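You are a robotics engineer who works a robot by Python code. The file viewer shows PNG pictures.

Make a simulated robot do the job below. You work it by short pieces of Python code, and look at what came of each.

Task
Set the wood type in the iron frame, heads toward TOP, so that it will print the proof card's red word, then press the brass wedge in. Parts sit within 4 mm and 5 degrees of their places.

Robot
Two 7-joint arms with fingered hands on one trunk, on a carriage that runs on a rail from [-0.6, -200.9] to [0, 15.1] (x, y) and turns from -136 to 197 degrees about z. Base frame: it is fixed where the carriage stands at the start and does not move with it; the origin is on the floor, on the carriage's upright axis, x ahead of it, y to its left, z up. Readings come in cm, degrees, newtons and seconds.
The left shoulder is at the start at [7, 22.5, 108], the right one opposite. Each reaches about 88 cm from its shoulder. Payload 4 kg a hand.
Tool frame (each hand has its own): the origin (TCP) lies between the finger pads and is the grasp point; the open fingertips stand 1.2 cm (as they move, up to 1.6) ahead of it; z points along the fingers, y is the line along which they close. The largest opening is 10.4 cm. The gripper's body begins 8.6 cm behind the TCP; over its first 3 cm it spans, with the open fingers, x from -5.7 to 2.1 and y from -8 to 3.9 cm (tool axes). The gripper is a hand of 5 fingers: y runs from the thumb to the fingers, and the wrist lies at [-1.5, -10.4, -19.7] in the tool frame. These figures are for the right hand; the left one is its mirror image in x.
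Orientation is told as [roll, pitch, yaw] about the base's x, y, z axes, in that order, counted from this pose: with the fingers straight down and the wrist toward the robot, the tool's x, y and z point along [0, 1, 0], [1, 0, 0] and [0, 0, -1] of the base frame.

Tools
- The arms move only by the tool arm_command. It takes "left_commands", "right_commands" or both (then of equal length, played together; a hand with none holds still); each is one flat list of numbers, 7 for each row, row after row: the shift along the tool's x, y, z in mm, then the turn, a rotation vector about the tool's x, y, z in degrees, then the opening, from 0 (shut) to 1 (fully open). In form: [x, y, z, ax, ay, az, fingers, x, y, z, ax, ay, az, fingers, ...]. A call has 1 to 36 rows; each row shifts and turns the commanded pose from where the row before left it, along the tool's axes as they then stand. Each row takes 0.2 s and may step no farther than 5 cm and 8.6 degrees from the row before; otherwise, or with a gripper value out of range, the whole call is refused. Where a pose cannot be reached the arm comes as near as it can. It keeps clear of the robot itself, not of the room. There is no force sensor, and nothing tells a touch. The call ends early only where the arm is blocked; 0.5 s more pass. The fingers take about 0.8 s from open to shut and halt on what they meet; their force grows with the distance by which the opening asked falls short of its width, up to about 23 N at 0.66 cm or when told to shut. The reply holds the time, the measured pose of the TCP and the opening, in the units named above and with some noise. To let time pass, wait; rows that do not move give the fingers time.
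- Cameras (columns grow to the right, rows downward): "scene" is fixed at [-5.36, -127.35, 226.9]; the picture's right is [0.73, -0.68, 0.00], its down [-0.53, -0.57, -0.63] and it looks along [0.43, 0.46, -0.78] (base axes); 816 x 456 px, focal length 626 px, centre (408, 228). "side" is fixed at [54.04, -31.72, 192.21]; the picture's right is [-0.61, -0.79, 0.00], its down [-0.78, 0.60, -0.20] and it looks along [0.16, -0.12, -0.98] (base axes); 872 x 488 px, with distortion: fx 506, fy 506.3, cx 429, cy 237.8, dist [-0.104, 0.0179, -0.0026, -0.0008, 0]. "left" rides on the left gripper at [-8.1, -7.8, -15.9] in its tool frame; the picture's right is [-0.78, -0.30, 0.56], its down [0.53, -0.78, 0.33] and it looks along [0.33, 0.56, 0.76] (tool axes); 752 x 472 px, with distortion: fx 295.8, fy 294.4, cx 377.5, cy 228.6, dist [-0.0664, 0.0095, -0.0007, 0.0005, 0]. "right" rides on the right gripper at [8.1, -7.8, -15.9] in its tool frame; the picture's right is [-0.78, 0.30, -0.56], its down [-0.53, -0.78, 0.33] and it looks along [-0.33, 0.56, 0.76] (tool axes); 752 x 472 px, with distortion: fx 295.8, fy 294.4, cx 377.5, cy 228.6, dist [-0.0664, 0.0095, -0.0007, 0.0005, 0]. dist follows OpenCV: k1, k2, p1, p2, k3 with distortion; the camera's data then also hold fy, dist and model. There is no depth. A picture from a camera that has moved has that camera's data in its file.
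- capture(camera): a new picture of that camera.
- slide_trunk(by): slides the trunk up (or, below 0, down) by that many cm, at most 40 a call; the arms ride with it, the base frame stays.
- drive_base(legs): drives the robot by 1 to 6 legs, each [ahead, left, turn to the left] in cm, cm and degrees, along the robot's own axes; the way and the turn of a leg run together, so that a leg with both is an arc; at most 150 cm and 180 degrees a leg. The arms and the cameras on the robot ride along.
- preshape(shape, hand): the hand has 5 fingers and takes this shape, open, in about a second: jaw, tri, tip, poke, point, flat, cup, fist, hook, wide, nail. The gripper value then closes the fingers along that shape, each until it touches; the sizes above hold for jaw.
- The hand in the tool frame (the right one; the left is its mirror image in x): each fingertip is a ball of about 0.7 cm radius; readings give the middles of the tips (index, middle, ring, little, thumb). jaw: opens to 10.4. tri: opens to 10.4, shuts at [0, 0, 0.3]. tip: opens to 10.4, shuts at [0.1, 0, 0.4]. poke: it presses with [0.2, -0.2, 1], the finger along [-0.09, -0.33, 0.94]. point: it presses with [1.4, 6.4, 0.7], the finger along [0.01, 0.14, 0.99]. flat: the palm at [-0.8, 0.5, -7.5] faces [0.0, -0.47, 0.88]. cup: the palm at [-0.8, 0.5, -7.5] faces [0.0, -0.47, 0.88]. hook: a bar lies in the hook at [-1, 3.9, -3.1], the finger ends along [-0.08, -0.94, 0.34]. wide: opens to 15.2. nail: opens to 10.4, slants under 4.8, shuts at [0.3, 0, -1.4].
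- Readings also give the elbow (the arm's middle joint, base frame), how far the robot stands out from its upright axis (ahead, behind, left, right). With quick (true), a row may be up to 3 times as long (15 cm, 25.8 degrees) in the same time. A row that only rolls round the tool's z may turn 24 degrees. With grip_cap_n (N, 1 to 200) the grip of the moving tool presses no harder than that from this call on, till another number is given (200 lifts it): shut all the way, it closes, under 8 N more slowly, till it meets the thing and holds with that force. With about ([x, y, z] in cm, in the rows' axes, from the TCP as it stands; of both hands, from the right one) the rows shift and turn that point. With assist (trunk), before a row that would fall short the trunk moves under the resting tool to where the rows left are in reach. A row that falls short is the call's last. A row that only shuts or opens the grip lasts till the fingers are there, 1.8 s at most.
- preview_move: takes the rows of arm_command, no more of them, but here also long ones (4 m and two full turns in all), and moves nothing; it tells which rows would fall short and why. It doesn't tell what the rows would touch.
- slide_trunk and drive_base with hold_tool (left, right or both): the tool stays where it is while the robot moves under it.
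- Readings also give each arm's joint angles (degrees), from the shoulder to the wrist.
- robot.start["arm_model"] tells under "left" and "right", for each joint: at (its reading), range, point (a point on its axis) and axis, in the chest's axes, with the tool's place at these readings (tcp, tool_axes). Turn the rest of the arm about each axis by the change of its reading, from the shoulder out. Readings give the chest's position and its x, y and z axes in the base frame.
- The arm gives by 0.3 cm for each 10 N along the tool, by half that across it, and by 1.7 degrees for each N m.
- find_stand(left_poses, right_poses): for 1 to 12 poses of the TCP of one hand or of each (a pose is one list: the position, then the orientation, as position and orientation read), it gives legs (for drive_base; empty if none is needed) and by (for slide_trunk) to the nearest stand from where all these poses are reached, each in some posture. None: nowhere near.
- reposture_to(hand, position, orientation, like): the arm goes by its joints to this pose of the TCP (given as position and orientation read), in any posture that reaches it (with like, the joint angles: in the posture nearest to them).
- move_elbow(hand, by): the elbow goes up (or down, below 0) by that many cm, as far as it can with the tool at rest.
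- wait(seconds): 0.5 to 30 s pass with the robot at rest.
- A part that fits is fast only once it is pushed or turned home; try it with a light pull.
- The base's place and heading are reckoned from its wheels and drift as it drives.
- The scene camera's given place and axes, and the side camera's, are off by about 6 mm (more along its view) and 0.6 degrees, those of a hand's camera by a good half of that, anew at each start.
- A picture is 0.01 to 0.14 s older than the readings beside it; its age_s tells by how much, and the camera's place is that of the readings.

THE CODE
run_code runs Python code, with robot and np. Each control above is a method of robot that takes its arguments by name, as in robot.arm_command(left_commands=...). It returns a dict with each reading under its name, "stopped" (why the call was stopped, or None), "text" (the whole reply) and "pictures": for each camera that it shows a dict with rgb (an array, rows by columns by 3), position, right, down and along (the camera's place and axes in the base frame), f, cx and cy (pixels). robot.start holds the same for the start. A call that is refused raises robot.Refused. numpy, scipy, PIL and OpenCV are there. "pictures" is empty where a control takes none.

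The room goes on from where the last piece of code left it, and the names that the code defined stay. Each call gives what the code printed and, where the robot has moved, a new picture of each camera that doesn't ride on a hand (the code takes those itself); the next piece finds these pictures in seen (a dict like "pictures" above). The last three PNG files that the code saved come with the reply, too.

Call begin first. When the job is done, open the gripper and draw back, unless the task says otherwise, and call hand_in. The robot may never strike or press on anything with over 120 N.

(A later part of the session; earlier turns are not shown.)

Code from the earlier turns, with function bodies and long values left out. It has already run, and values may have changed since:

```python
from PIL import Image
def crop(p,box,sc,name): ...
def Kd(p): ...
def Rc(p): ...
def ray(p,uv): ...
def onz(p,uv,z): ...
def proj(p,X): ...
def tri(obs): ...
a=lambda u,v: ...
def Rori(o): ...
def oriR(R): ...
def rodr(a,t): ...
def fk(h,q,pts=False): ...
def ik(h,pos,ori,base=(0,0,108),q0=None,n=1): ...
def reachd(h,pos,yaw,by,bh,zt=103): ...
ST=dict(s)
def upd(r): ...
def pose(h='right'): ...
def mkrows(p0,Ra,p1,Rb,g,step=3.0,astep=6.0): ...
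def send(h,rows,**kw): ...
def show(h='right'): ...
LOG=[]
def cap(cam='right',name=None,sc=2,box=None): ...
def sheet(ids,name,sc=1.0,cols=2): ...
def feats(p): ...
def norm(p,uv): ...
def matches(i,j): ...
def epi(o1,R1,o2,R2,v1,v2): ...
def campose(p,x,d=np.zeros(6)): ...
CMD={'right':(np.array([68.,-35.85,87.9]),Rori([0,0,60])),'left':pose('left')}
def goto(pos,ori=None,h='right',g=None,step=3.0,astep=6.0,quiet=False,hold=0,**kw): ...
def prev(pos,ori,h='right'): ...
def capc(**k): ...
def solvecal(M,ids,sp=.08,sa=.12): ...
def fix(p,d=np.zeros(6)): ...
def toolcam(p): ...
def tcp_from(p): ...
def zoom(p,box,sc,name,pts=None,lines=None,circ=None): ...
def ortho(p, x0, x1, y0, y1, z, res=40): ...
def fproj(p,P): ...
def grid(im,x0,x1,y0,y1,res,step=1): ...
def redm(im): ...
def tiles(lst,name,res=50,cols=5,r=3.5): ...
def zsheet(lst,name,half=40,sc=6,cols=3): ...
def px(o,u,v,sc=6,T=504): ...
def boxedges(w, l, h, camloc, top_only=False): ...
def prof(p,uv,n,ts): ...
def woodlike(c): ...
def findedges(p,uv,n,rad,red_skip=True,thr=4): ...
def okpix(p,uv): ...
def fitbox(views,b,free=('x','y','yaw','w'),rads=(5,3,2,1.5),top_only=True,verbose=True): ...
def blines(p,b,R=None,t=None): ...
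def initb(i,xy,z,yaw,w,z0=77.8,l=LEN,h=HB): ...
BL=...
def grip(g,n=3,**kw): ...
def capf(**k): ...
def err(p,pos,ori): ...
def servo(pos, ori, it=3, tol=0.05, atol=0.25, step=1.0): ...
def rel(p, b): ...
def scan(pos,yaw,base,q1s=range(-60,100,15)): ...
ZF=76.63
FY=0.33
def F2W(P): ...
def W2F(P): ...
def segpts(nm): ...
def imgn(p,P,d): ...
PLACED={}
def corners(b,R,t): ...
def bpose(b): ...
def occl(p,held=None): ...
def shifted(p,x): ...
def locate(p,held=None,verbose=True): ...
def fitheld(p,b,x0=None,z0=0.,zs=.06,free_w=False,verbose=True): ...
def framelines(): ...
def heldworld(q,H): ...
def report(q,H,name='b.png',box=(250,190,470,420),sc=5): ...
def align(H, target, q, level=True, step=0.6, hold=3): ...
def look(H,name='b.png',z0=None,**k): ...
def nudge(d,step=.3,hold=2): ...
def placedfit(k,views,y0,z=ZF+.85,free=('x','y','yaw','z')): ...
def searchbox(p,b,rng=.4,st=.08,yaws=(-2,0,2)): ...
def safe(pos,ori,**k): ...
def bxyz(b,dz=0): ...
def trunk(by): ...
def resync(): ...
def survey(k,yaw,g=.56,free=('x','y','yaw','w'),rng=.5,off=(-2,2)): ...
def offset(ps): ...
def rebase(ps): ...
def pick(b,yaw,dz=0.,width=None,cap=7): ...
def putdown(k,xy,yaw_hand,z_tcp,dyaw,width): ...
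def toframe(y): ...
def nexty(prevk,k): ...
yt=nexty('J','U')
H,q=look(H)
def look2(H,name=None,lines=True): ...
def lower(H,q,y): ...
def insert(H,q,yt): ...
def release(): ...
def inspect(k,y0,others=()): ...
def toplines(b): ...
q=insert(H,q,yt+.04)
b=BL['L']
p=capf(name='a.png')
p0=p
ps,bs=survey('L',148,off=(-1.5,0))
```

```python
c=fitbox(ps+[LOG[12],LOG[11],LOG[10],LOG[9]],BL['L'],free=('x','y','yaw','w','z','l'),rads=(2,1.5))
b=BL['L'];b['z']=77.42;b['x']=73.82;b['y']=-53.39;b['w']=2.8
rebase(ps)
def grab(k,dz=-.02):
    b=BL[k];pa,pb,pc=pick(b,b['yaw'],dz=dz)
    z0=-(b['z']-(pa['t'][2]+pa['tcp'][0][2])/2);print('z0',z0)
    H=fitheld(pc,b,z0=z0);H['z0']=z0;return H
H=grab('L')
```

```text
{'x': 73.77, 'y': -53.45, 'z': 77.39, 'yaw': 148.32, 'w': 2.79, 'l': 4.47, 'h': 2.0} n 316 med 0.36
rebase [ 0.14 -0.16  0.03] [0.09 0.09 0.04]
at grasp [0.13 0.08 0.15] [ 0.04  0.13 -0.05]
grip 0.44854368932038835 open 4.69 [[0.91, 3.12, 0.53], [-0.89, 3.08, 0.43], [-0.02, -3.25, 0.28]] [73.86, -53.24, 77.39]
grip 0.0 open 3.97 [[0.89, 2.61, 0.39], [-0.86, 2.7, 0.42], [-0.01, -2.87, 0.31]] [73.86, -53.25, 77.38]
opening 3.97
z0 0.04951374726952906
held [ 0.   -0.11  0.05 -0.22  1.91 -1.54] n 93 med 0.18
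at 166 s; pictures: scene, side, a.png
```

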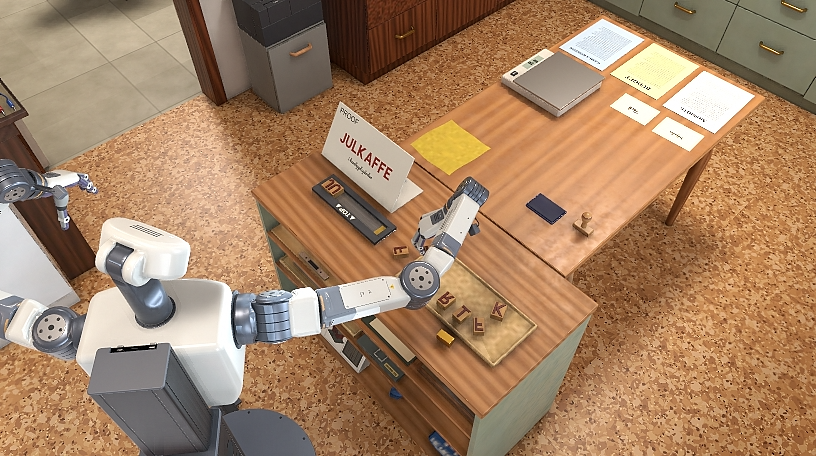

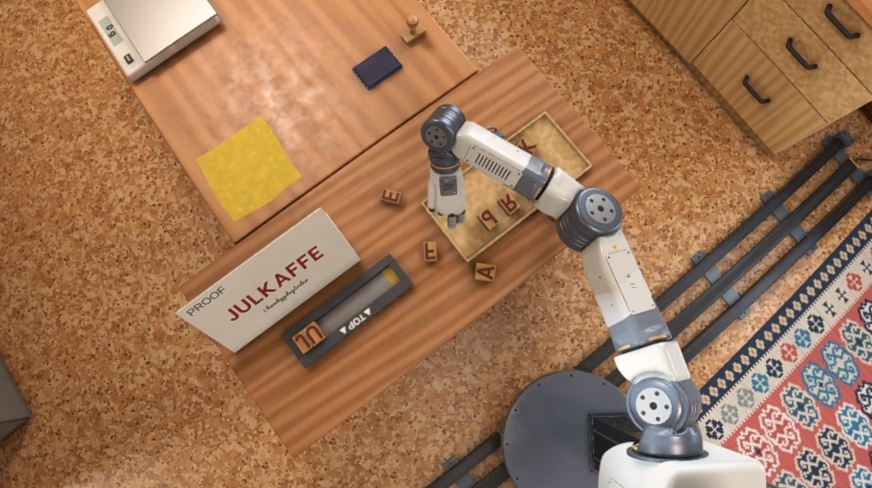

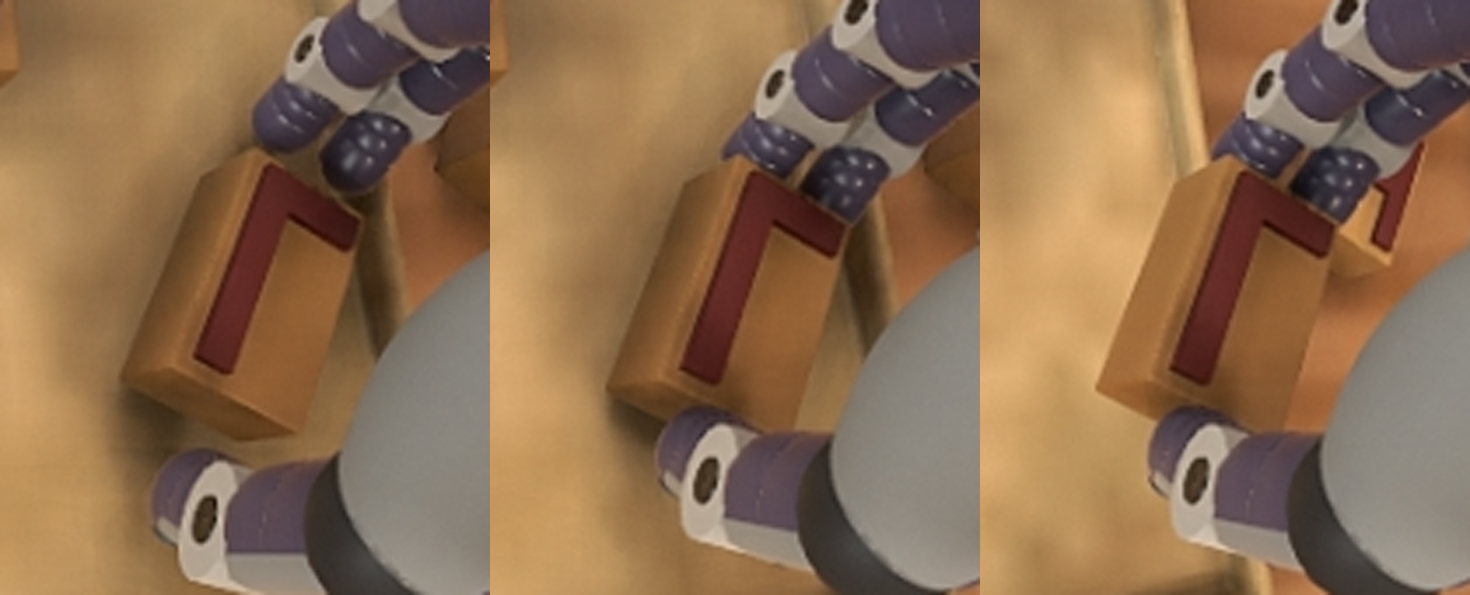

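```python
safe([73.8,-53.4,85],[0,0,75],astep=5)
safe([73,-50,85],[0,0,20],astep=5)
trunk(5);show()
def toframe(y):
    safe([73,-50,85],[0,0,20],quiet=True)
    P=F2W([0,y,0])
    if 'every row' not in prev([P[0],P[1],80],[0,0,FY]) or (ST['right_joint angles'][0]<-15 and ST['right_joint angles'][1]>50):
        upd(robot.move_elbow(hand='right',by=-5));show();resync()
    safe([70,(P[1]-50)/2,84],[0,0,8])
    safe([P[0],P[1],81.5],[0,0,FY],quiet=True)
    safe([P[0],P[1],80.2],[0,0,FY],hold=3)
yt=nexty('U','L');print(yt)
toframe(yt-.3)
H,q=look(H)
```

```text
right [73.61, -53.27, 85.11] [0.3, 0.1, 75.2] open 3.9 q [23.9, 108.5, -51.7, 85.3, 147.4, -43.9, -65.2] el [46.43, -77.55, 116.87]
right [72.9, -49.85, 85.11] [0.1, 0.0, 20.3] open 3.92 q [-23.5, 142.7, -40.4, 108.7, 144.0, 6.8, 14.3] el [46.27, -59.63, 131.63]
resync diff [-0.11  0.13  0.1 ]
chest [-0.27, -47.76, 112.97]
right [72.89, -49.87, 85.1] [0.0, 0.0, 20.2] open 3.92 q [-32.9, 139.8, -37.5, 107.1, 147.9, 13.7, 11.7] el [49.35, -58.0, 133.34]
6.086437633493311
right [72.91, -49.86, 85.12] [0.0, 0.0, 20.2] open 3.92 q [-32.8, 139.8, -37.6, 107.1, 147.9, 13.7, 11.7] el [49.07, -57.49, 133.12]
resync diff [-0.09  0.14  0.12]
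Traceback (most recent call last):
  File "code45", line 14, in <module>
    toframe(yt-.3)
    ~~~~~~~^^^^^^^
  File "code45", line 10, in toframe
    safe([70,(P[1]-50)/2,84],[0,0,8])
    ~~~~^^^^^^^^^^^^^^^^^^^^^^^^^^^^^
  File "code35", line 18, in safe
    if 'every row' not in t: raise RuntimeError(t)
                             ^^^^^^^^^^^^^^^^^^^^^
RuntimeError: right hand would fall short: row 2, 3, 4 (row 2: joint 2, 5 at its end (1 is at the shoulder); short by 4.0 cm and 3.0 degrees; another posture of the arm reaches the last pose; with assist the robot looks for a place from which the rows are in reach)
at 174 s; pictures: scene, side
```

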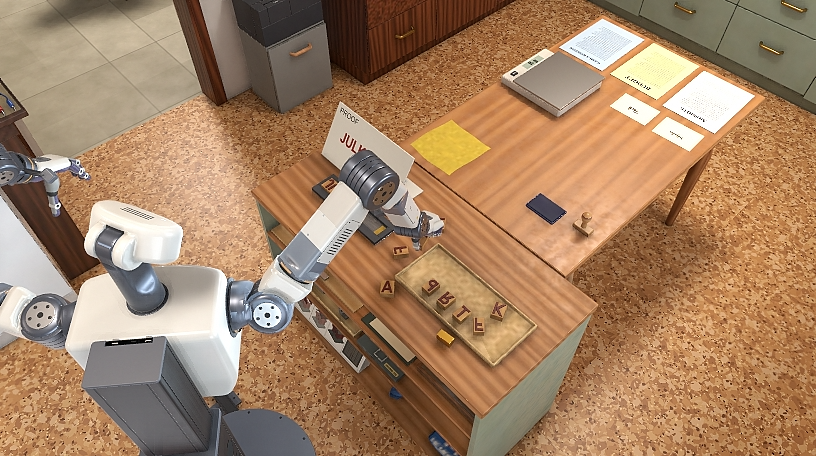

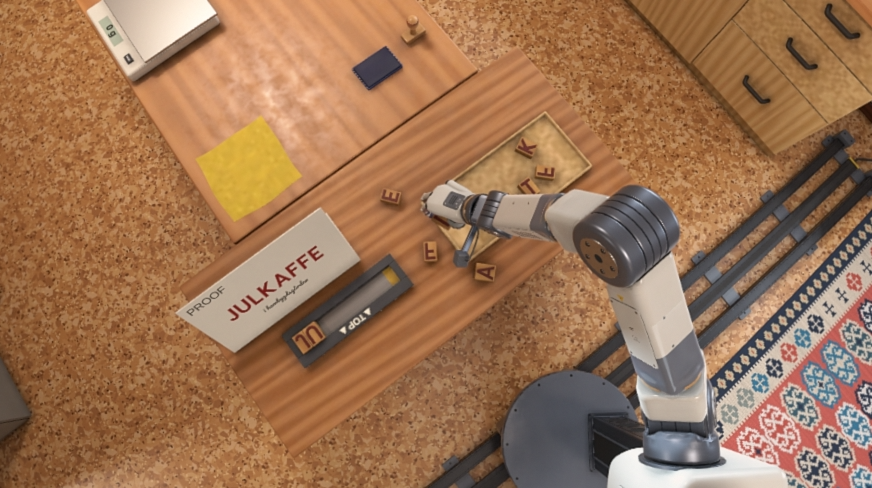

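```python
safe([73.8,-53.4,86],[0,0,85],astep=5)
for i in range(4):
    r=upd(robot.move_elbow(hand='right',by=-10));show()
    if ST['right_elbow'][2]<97:break
resync()
```

```text
right [73.65, -53.28, 86.18] [0.0, -0.2, 85.3] open 3.96 q [39.7, 100.1, -63.3, 79.1, 141.1, -51.9, -73.6] el [47.53, -77.9, 116.75]
right [73.63, -53.31, 86.07] [0.2, 0.0, 85.2] open 3.84 q [137.3, 104.6, -135.7, 79.0, 110.9, -67.9, -60.1] el [46.03, -79.01, 107.11]
right [73.64, -53.28, 86.09] [0.2, -0.1, 85.2] open 3.84 q [168.4, 118.0, -142.6, 79.1, 88.9, -86.0, -56.8] el [45.35, -75.58, 98.26]
right [73.63, -53.3, 86.11] [0.2, 0.0, 85.2] open 3.84 q [168.3, 117.9, -142.6, 79.1, 89.0, -86.0, -56.8] el [45.35, -75.58, 98.26]
right [73.63, -53.3, 86.11] [0.2, 0.0, 85.2] open 3.84 q [168.3, 117.9, -142.6, 79.1, 89.0, -85.9, -56.8] el [45.28, -75.39, 98.08]
resync diff [-0.17  0.1   0.11]
at 182 s; pictures: scene, side
```

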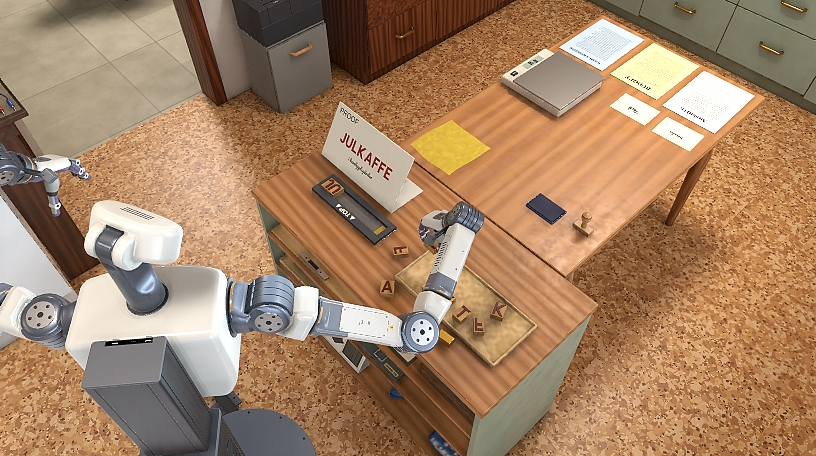

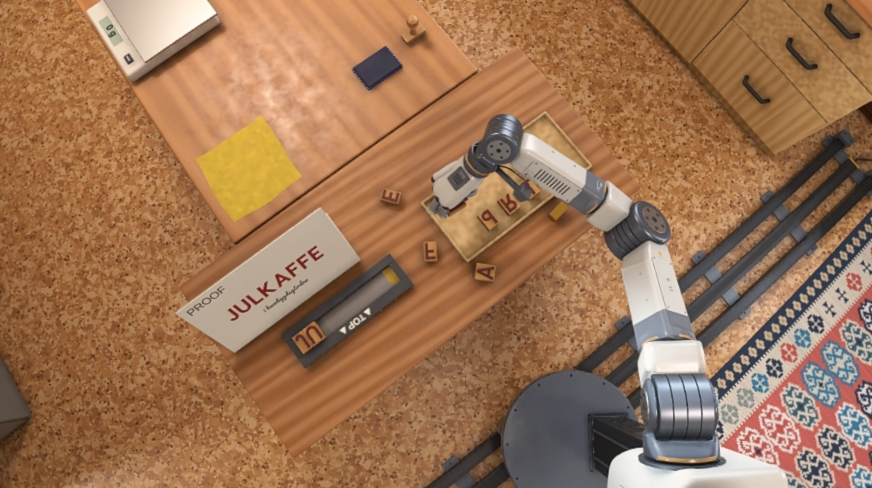

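```python
safe([70,-58,98],[0,0,80])
def chestT():
    return np.array(ST['chest position']),np.array(ST['chest axes']).T
def simpath(q0,q1):
    c,Rb=chestT()
    for s_ in np.linspace(0,1,9):
        t,R,P=fk('right',q0+s_*(q1-q0),True);print(round(s_,2),c+Rb@t,oriR(Rb@R).round(),'el',(c+Rb@P[3]).round())
q0=np.array(ST['right_joint angles']);q1=q0.copy();q1[0]-=180;q1[1]=180-q0[1];q1[2]+=180
print(q0,q1);simpath(q0,q1)
```

```text
right [69.97, -57.91, 98.17] [0.0, 0.3, 80.0] open 3.82 q [146.1, 113.3, -112.3, 90.1, 96.1, -94.4, -43.5] el [43.84, -79.93, 102.71]
[ 146.1  113.3 -112.3   90.1   96.1  -94.4  -43.5] [-33.9  66.7  67.7  90.1  96.1 -94.4 -43.5]
0.0 [ 69.83 -57.88  98.09] [-0.  0. 80.] el [ 44. -80. 103.]
0.12 [ 71.13 -60.51 104.27] [-8.  6. 78.] el [ 44. -81. 108.]
0.25 [ 71.91 -58.31 109.32] [-14.  10.  80.] el [ 46. -80. 113.]
0.38 [ 72.03 -53.4  111.56] [-17.  12.  86.] el [ 48. -78. 115.]
0.5 [ 71.52 -48.4  110.82] [-16.  11.  91.] el [ 50. -75. 114.]
0.62 [ 70.79 -45.45 107.95] [-13.   8.  95.] el [ 51. -73. 111.]
0.75 [ 70.32 -45.82 104.06] [-7.  3. 95.] el [ 50. -74. 107.]
0.88 [ 70.16 -50.04 100.28] [-3.  0. 89.] el [ 48. -76. 104.]
1.0 [ 69.82 -57.88  98.08] [-0.  0. 80.] el [ 44. -80. 103.]
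at 184 s; pictures: scene, side
```

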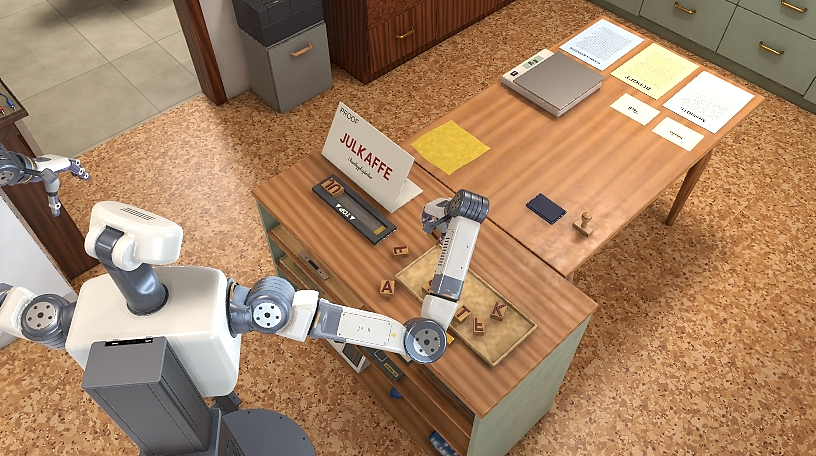

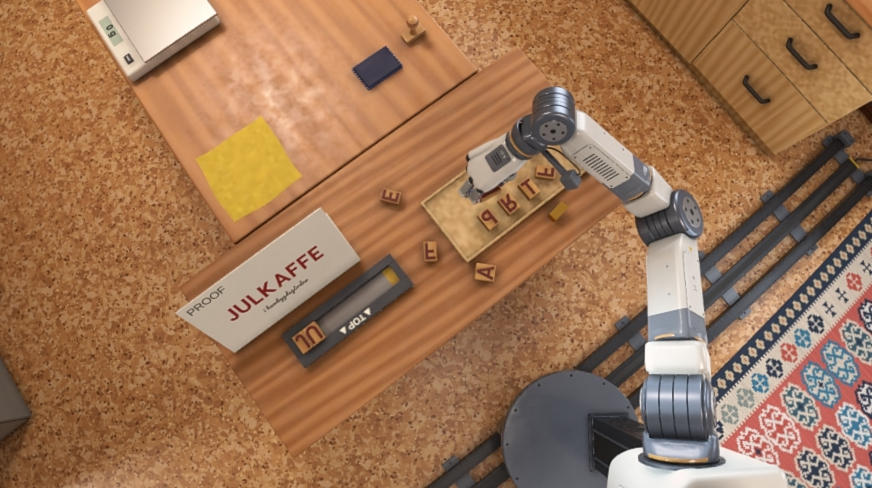

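```python
r=upd(robot.reposture_to(hand='right',position=[70,-58,98],orientation=[0,0,80],like=[-25,62,62,90,90,-98,-45]));show();resync()
safe([72,-54,88],[0,0,50])
if ST['right_joint angles'][0]<-10: upd(robot.move_elbow(hand='right',by=-6));show()
toframe(yt-.3)
H,q=look(H)
```

```text
right [69.89, -58.03, 97.96] [-0.1, -0.1, 80.1] open 3.88 q [-30.6, 65.9, 66.3, 89.8, 94.9, -95.8, -43.9] el [43.73, -79.69, 101.91]
resync diff [-0.11 -0.03 -0.04]
right [72.06, -53.98, 87.99] [0.2, 0.2, 49.7] open 3.88 q [-31.8, 58.4, 51.8, 100.1, 73.5, -72.4, -12.7] el [41.05, -79.74, 98.43]
right [72.02, -54.01, 87.99] [0.1, 0.0, 49.9] open 3.88 q [-15.6, 50.5, 49.6, 100.2, 64.3, -84.6, -17.6] el [40.96, -75.71, 92.92]
right [70.05, -32.72, 84.05] [0.0, -0.3, 8.0] open 3.91 q [19.9, 39.9, -0.8, 103.8, 14.3, -95.5, 46.1] el [45.84, -60.65, 89.05]
right [70.87, -15.11, 80.01] [-0.1, -0.2, 0.4] open 3.9 q [44.3, 20.0, -18.5, 69.7, -3.8, -89.1, 56.8] el [45.26, -43.42, 91.51]
held [-0.07 -0.08  0.04 -0.04  1.54 -1.65] n 92 med 0.19
locate [-0.01 -0.08 -0.09 -0.   -0.   -0.02] n 76 med 0.09 tcp [ 70.92 -15.01  80.12] [-0.2  -0.17  0.36]
block top(F) [0.   5.8  3.44] bottom(F) [0.01 5.85 1.45] ori [ 1.33 -0.22  1.68]
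at 199 s; pictures: scene, side, b.png
```

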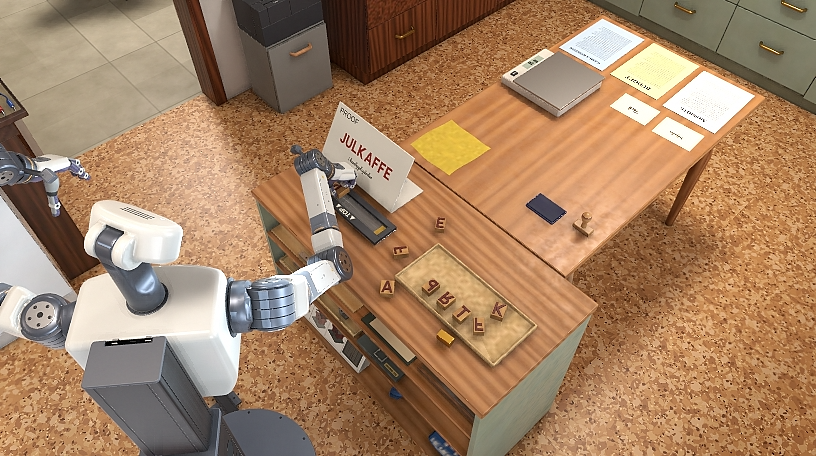

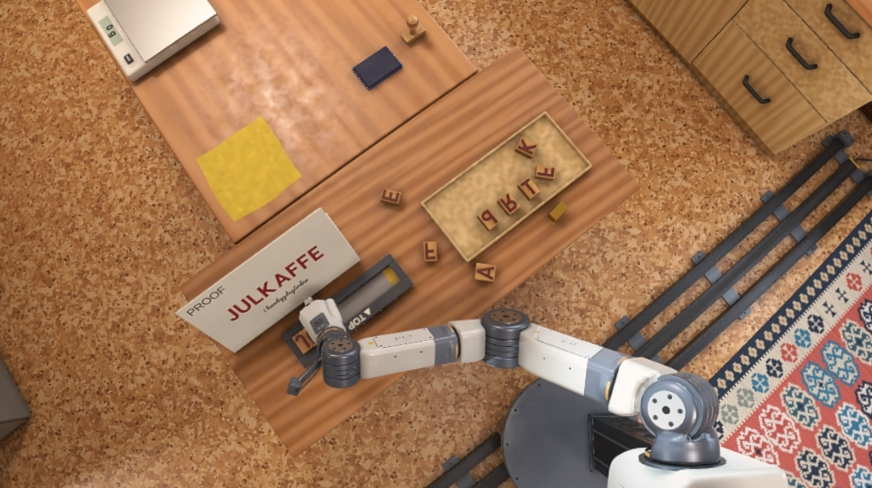

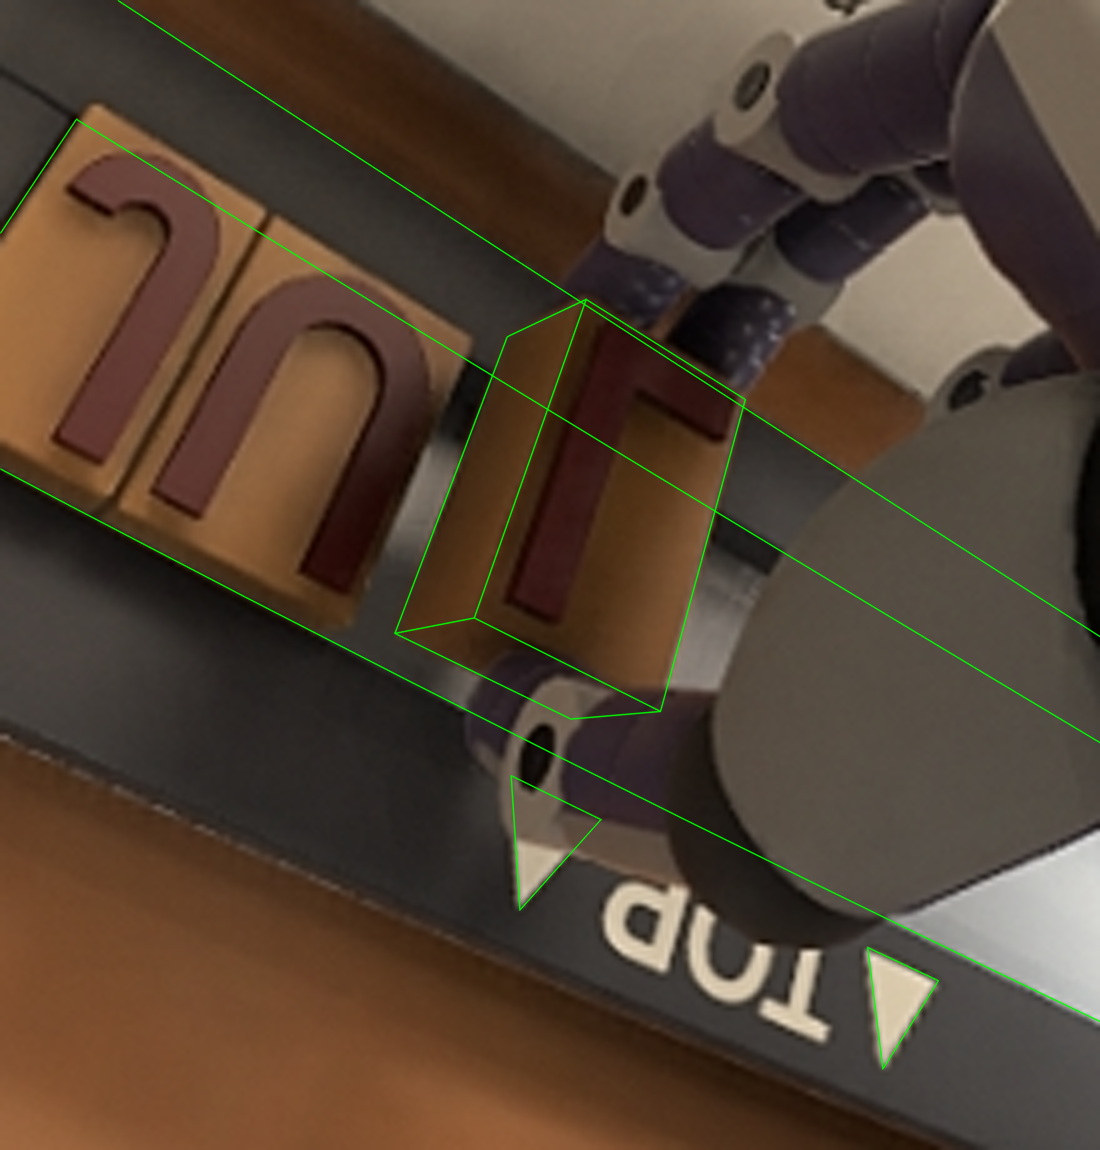

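```python
q=lower(H,q,yt-.28)
q=insert(H,q,yt+.12)
release()
qs=inspect('L',yt,['J','U'])
```

```text
locate [ 0.09  0.02 -0.03  0.01 -0.01 -0.05] n 67 med 0.13 tcp [ 70.94 -15.1   79.85] [-1.   -0.08 -1.15]
block top(F) [0.02 5.71 3.18] bottom(F) [0.02 5.73 1.18] ori [ 0.53 -0.11  0.17]
locate [ 0.15 -0.1  -0.08  0.01 -0.03  0.05] n 61 med 0.15 tcp [ 70.84 -15.01  79.  ] [-0.91 -0.06 -1.66]
block top(F) [-0.08  5.8   2.33] bottom(F) [-0.08  5.83  0.33] ori [ 0.63 -0.1  -0.34]
locate [ 0.06 -0.04 -0.07  0.02 -0.01 -0.07] n 58 med 0.14 tcp [ 70.93 -15.08  78.97] [-0.95  0.01 -1.66]
block top(F) [0.01 5.74 2.29] bottom(F) [0.01 5.76 0.29] ori [ 0.59 -0.02 -0.33]
block top(F) [0.01 5.74 2.29] bottom(F) [0.01 5.76 0.29] ori [ 0.59 -0.02 -0.33]
held [-0.01 -0.11  0.    0.23  3.59 -0.17] n 91 med 0.36
locate [ 0.08 -0.04 -0.07  0.01 -0.01  0.04] n 57 med 0.15 tcp [ 70.99 -15.    78.07] [-0.87 -0.11 -1.64]
block top(F) [0.07 5.82 1.4 ] bottom(F) [ 0.07  5.84 -0.6 ] ori [ 0.66 -0.14 -0.32]
locate [ 0.23  0.01 -0.07  0.05 -0.03  0.02] n 68 med 0.16 tcp [ 70.93 -14.77  78.02] [-0.86 -0.36 -1.8 ]
block top(F) [0.01 6.05 1.35] bottom(F) [ 0.03  6.07 -0.65] ori [ 0.66 -0.4  -0.48]
grip 0.5 open 5.3 [[0.92, 3.4, 0.43], [-0.88, 3.3, 0.49], [0.02, -3.37, 0.3]] [70.89, -14.76, 77.97]
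locate [-0.   -0.16 -0.05 -0.06 -0.03 -0.01] n 122 med 0.12 tcp [ 69.09 -17.85  83.92] [-0.   -0.51  0.07]
locate [-0.1  -0.03 -0.02 -0.06  0.02  0.  ] n 213 med 0.1 tcp [ 72.   -23.64  84.88] [ 0.01 -0.12 14.99]
{'x': 70.79, 'y': -14.69, 'z': 77.58, 'yaw': 0.07, 'w': 2.8, 'l': 4.42, 'h': 2.0} n 116 med 0.2
L in frame [-0.04  6.19  0.95] -0.26
J [-0.02 12.31  0.82] 0.18
U [-0.03  9.26  0.86] 0.47
at 209 s; pictures: scene, side, a.png, c.png, b.png
```

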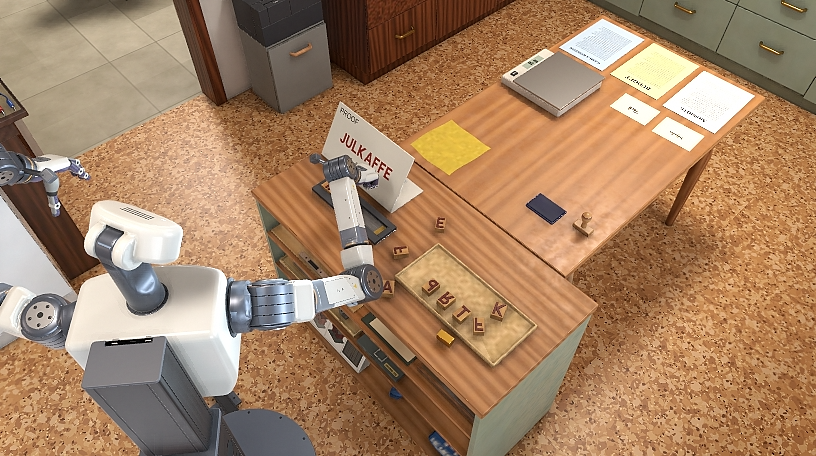

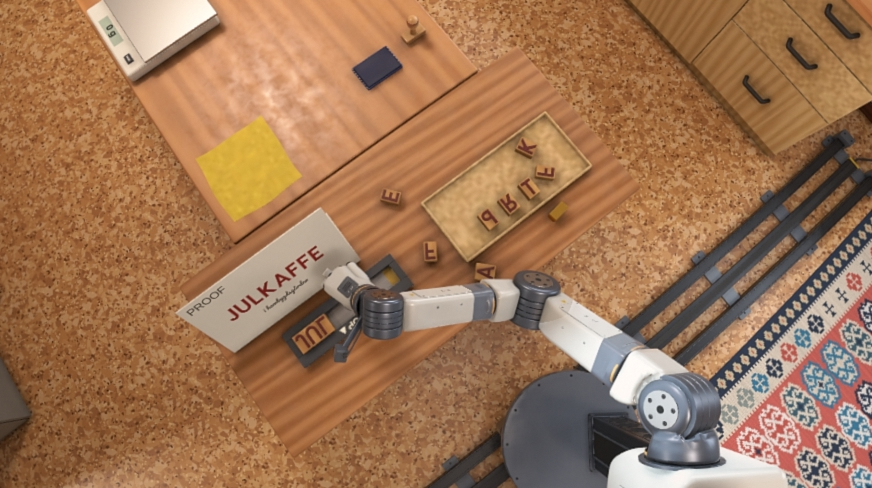

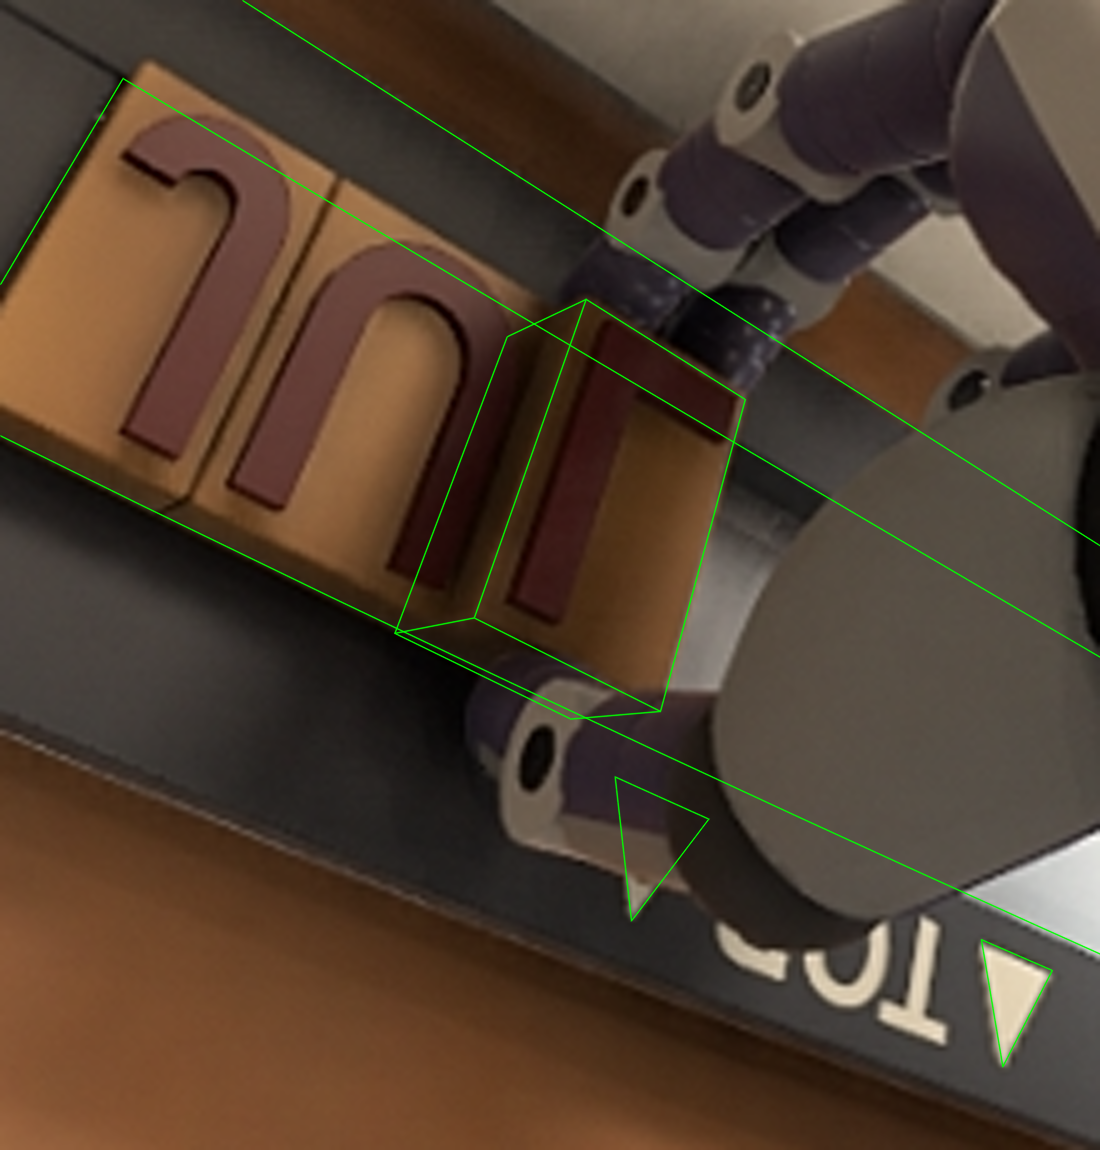

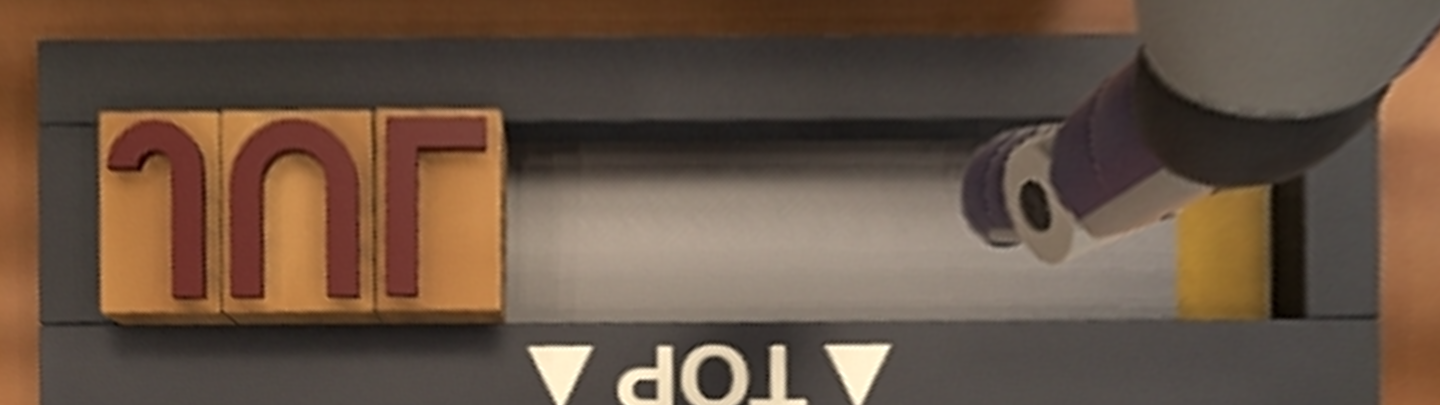

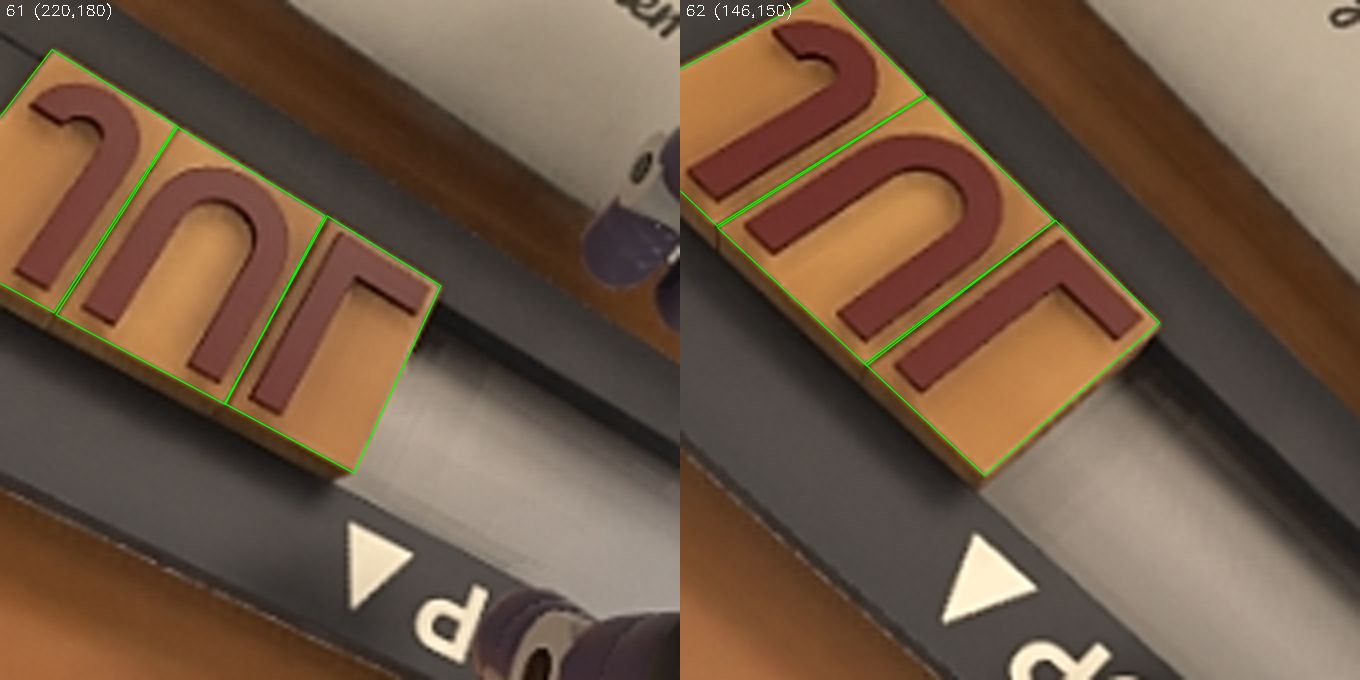

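```python
safe([72,-50,86],[0,0,20],g=.56)
b=BL['K'];b.update(l=4.42,z=77.45)
ps,bs=survey('K',25.3,off=(-2,0))
c=fitbox(ps+[LOG[11]],BL['K'],free=('x','y','yaw','w','z','l'),rads=(2,1.5))
```

```text
right [72.05, -50.02, 86.09] [0.1, -0.1, 19.9] open 5.65 q [-10.2, 47.1, 37.0, 109.4, 38.2, -85.2, 20.2] el [41.09, -73.5, 91.03]
right [76.72, -79.83, 84.39] [0.2, -0.1, 25.2] open 5.65 q [-26.4, 49.3, 76.1, 72.5, 60.4, -79.7, -33.2] el [37.96, -79.01, 94.14]
right [75.77, -78.06, 80.93] [0.1, -0.2, 25.2] open 5.65 q [-25.2, 44.7, 72.6, 76.1, 58.9, -76.7, -32.2] el [36.75, -78.25, 91.96]
{'x': 75.87, 'y': -78.05, 'z': 77.45, 'yaw': 24.73, 'w': 3.48, 'l': 4.42, 'h': 2.0} n 117 med 0.22
{'x': 75.79, 'y': -78.03, 'z': 77.45, 'yaw': 24.77, 'w': 3.51, 'l': 4.42, 'h': 2.0} n 113 med 0.22
{'x': 76.03, 'y': -78.09, 'z': 77.14, 'yaw': 24.98, 'w': 3.51, 'l': 4.55, 'h': 2.0} n 190 med 0.18
at 215 s; pictures: scene, side, b.png
```

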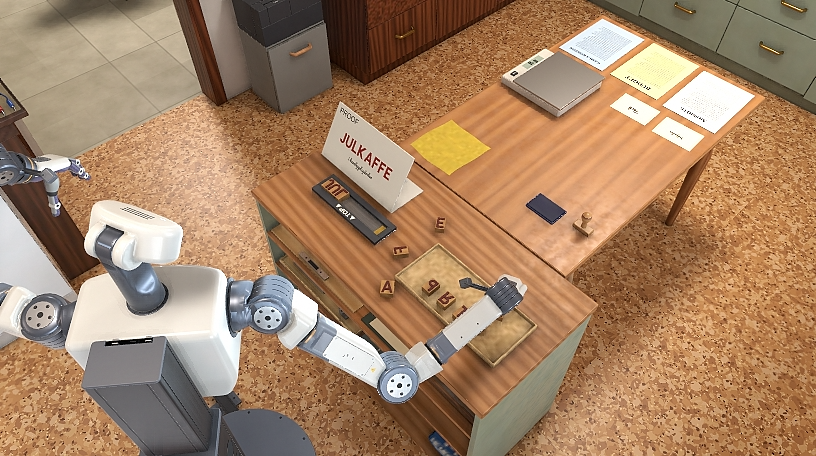

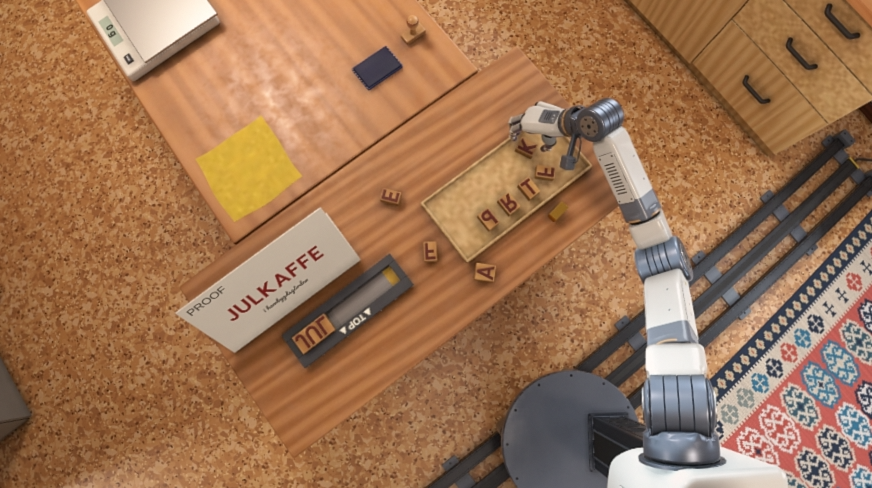

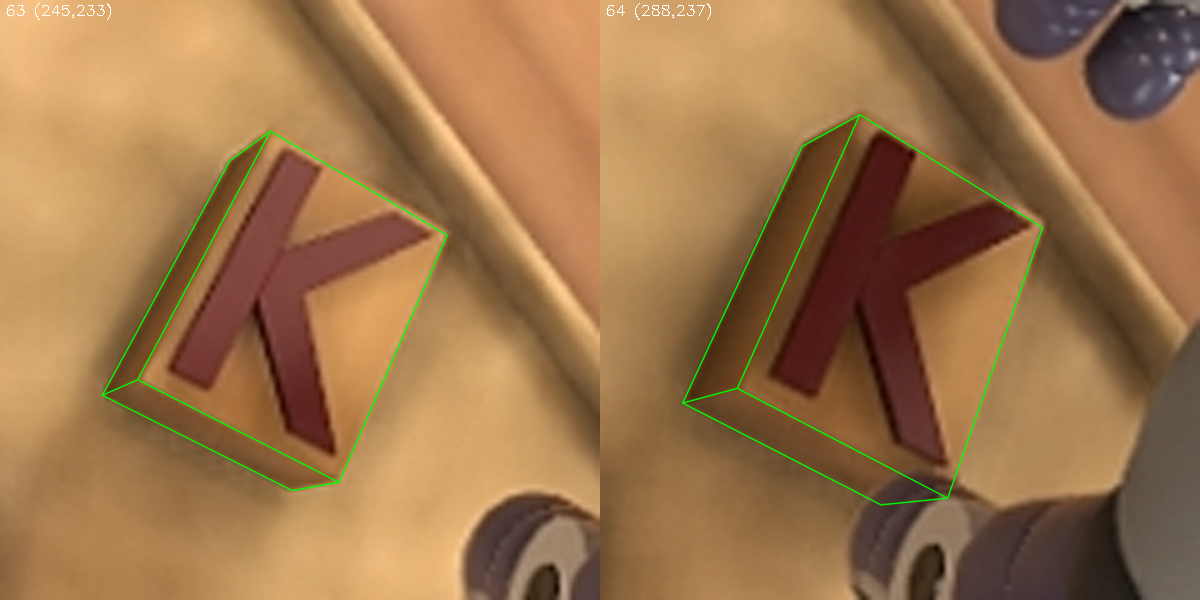

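```python
b=BL['K'];b.update(z=77.42,w=3.47,x=75.85);rebase(ps);grip(.52,n=2)
H=grab('K',dz=-.04)
safe([74,-62,86],[0,0,22])
yt=nexty('L','K');print(yt)
toframe(yt-.3)
H,q=look(H)
```

```text
rebase [-0.06 -0.   -0.06] [ 0.26  0.08 -0.01]
grip 0.52 open 5.3 [[0.93, 3.34, 0.42], [-0.8, 3.43, 0.4], [0.01, -3.46, 0.29]] [75.75, -78.07, 80.95]
at grasp [ 0.09 -0.08  0.13] [ 0.06 -0.05  0.16]
grip 0.44854368932038835 open 4.68 [[0.94, 3.04, 0.45], [-0.85, 3.06, 0.37], [0.06, -3.2, 0.37]] [75.91, -78.1, 77.54]
grip 0.0 open 4.04 [[0.87, 2.71, 0.41], [-0.8, 2.68, 0.35], [0.01, -2.83, 0.29]] [75.92, -78.11, 77.54]
opening 4.04
z0 0.14550420942290998
held [ 0.15 -0.05  0.08 -0.18  0.74 -0.82] n 106 med 0.22
right [74.01, -62.08, 85.9] [-0.4, 0.0, 22.3] open 4.04 q [-20.3, 45.1, 56.9, 101.0, 48.3, -82.2, -0.5] el [37.85, -76.59, 91.22]
3.053239729623294
right [70.19, -33.97, 83.81] [-0.5, 0.0, 8.2] open 4.04 q [17.8, 40.6, 1.3, 104.4, 15.1, -95.0, 44.7] el [45.27, -61.45, 89.17]
right [70.84, -18.05, 79.96] [-0.4, 0.2, 0.2] open 4.0 q [40.2, 22.7, -16.1, 75.5, -2.4, -90.7, 55.6] el [45.39, -46.32, 89.97]
held [ 0.15 -0.08  0.03  0.23  1.86 -0.79] n 108 med 0.26
locate [-0.05 -0.08 -0.14 -0.04 -0.03 -0.05] n 89 med 0.14 tcp [ 70.99 -18.04  79.9 ] [-0.3   0.08  0.2 ]
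block top(F) [0.06 2.99 3.23] bottom(F) [0.05 3.04 1.23] ori [1.57 0.29 0.66]
at 230 s; pictures: scene, side, a.png, b.png
```

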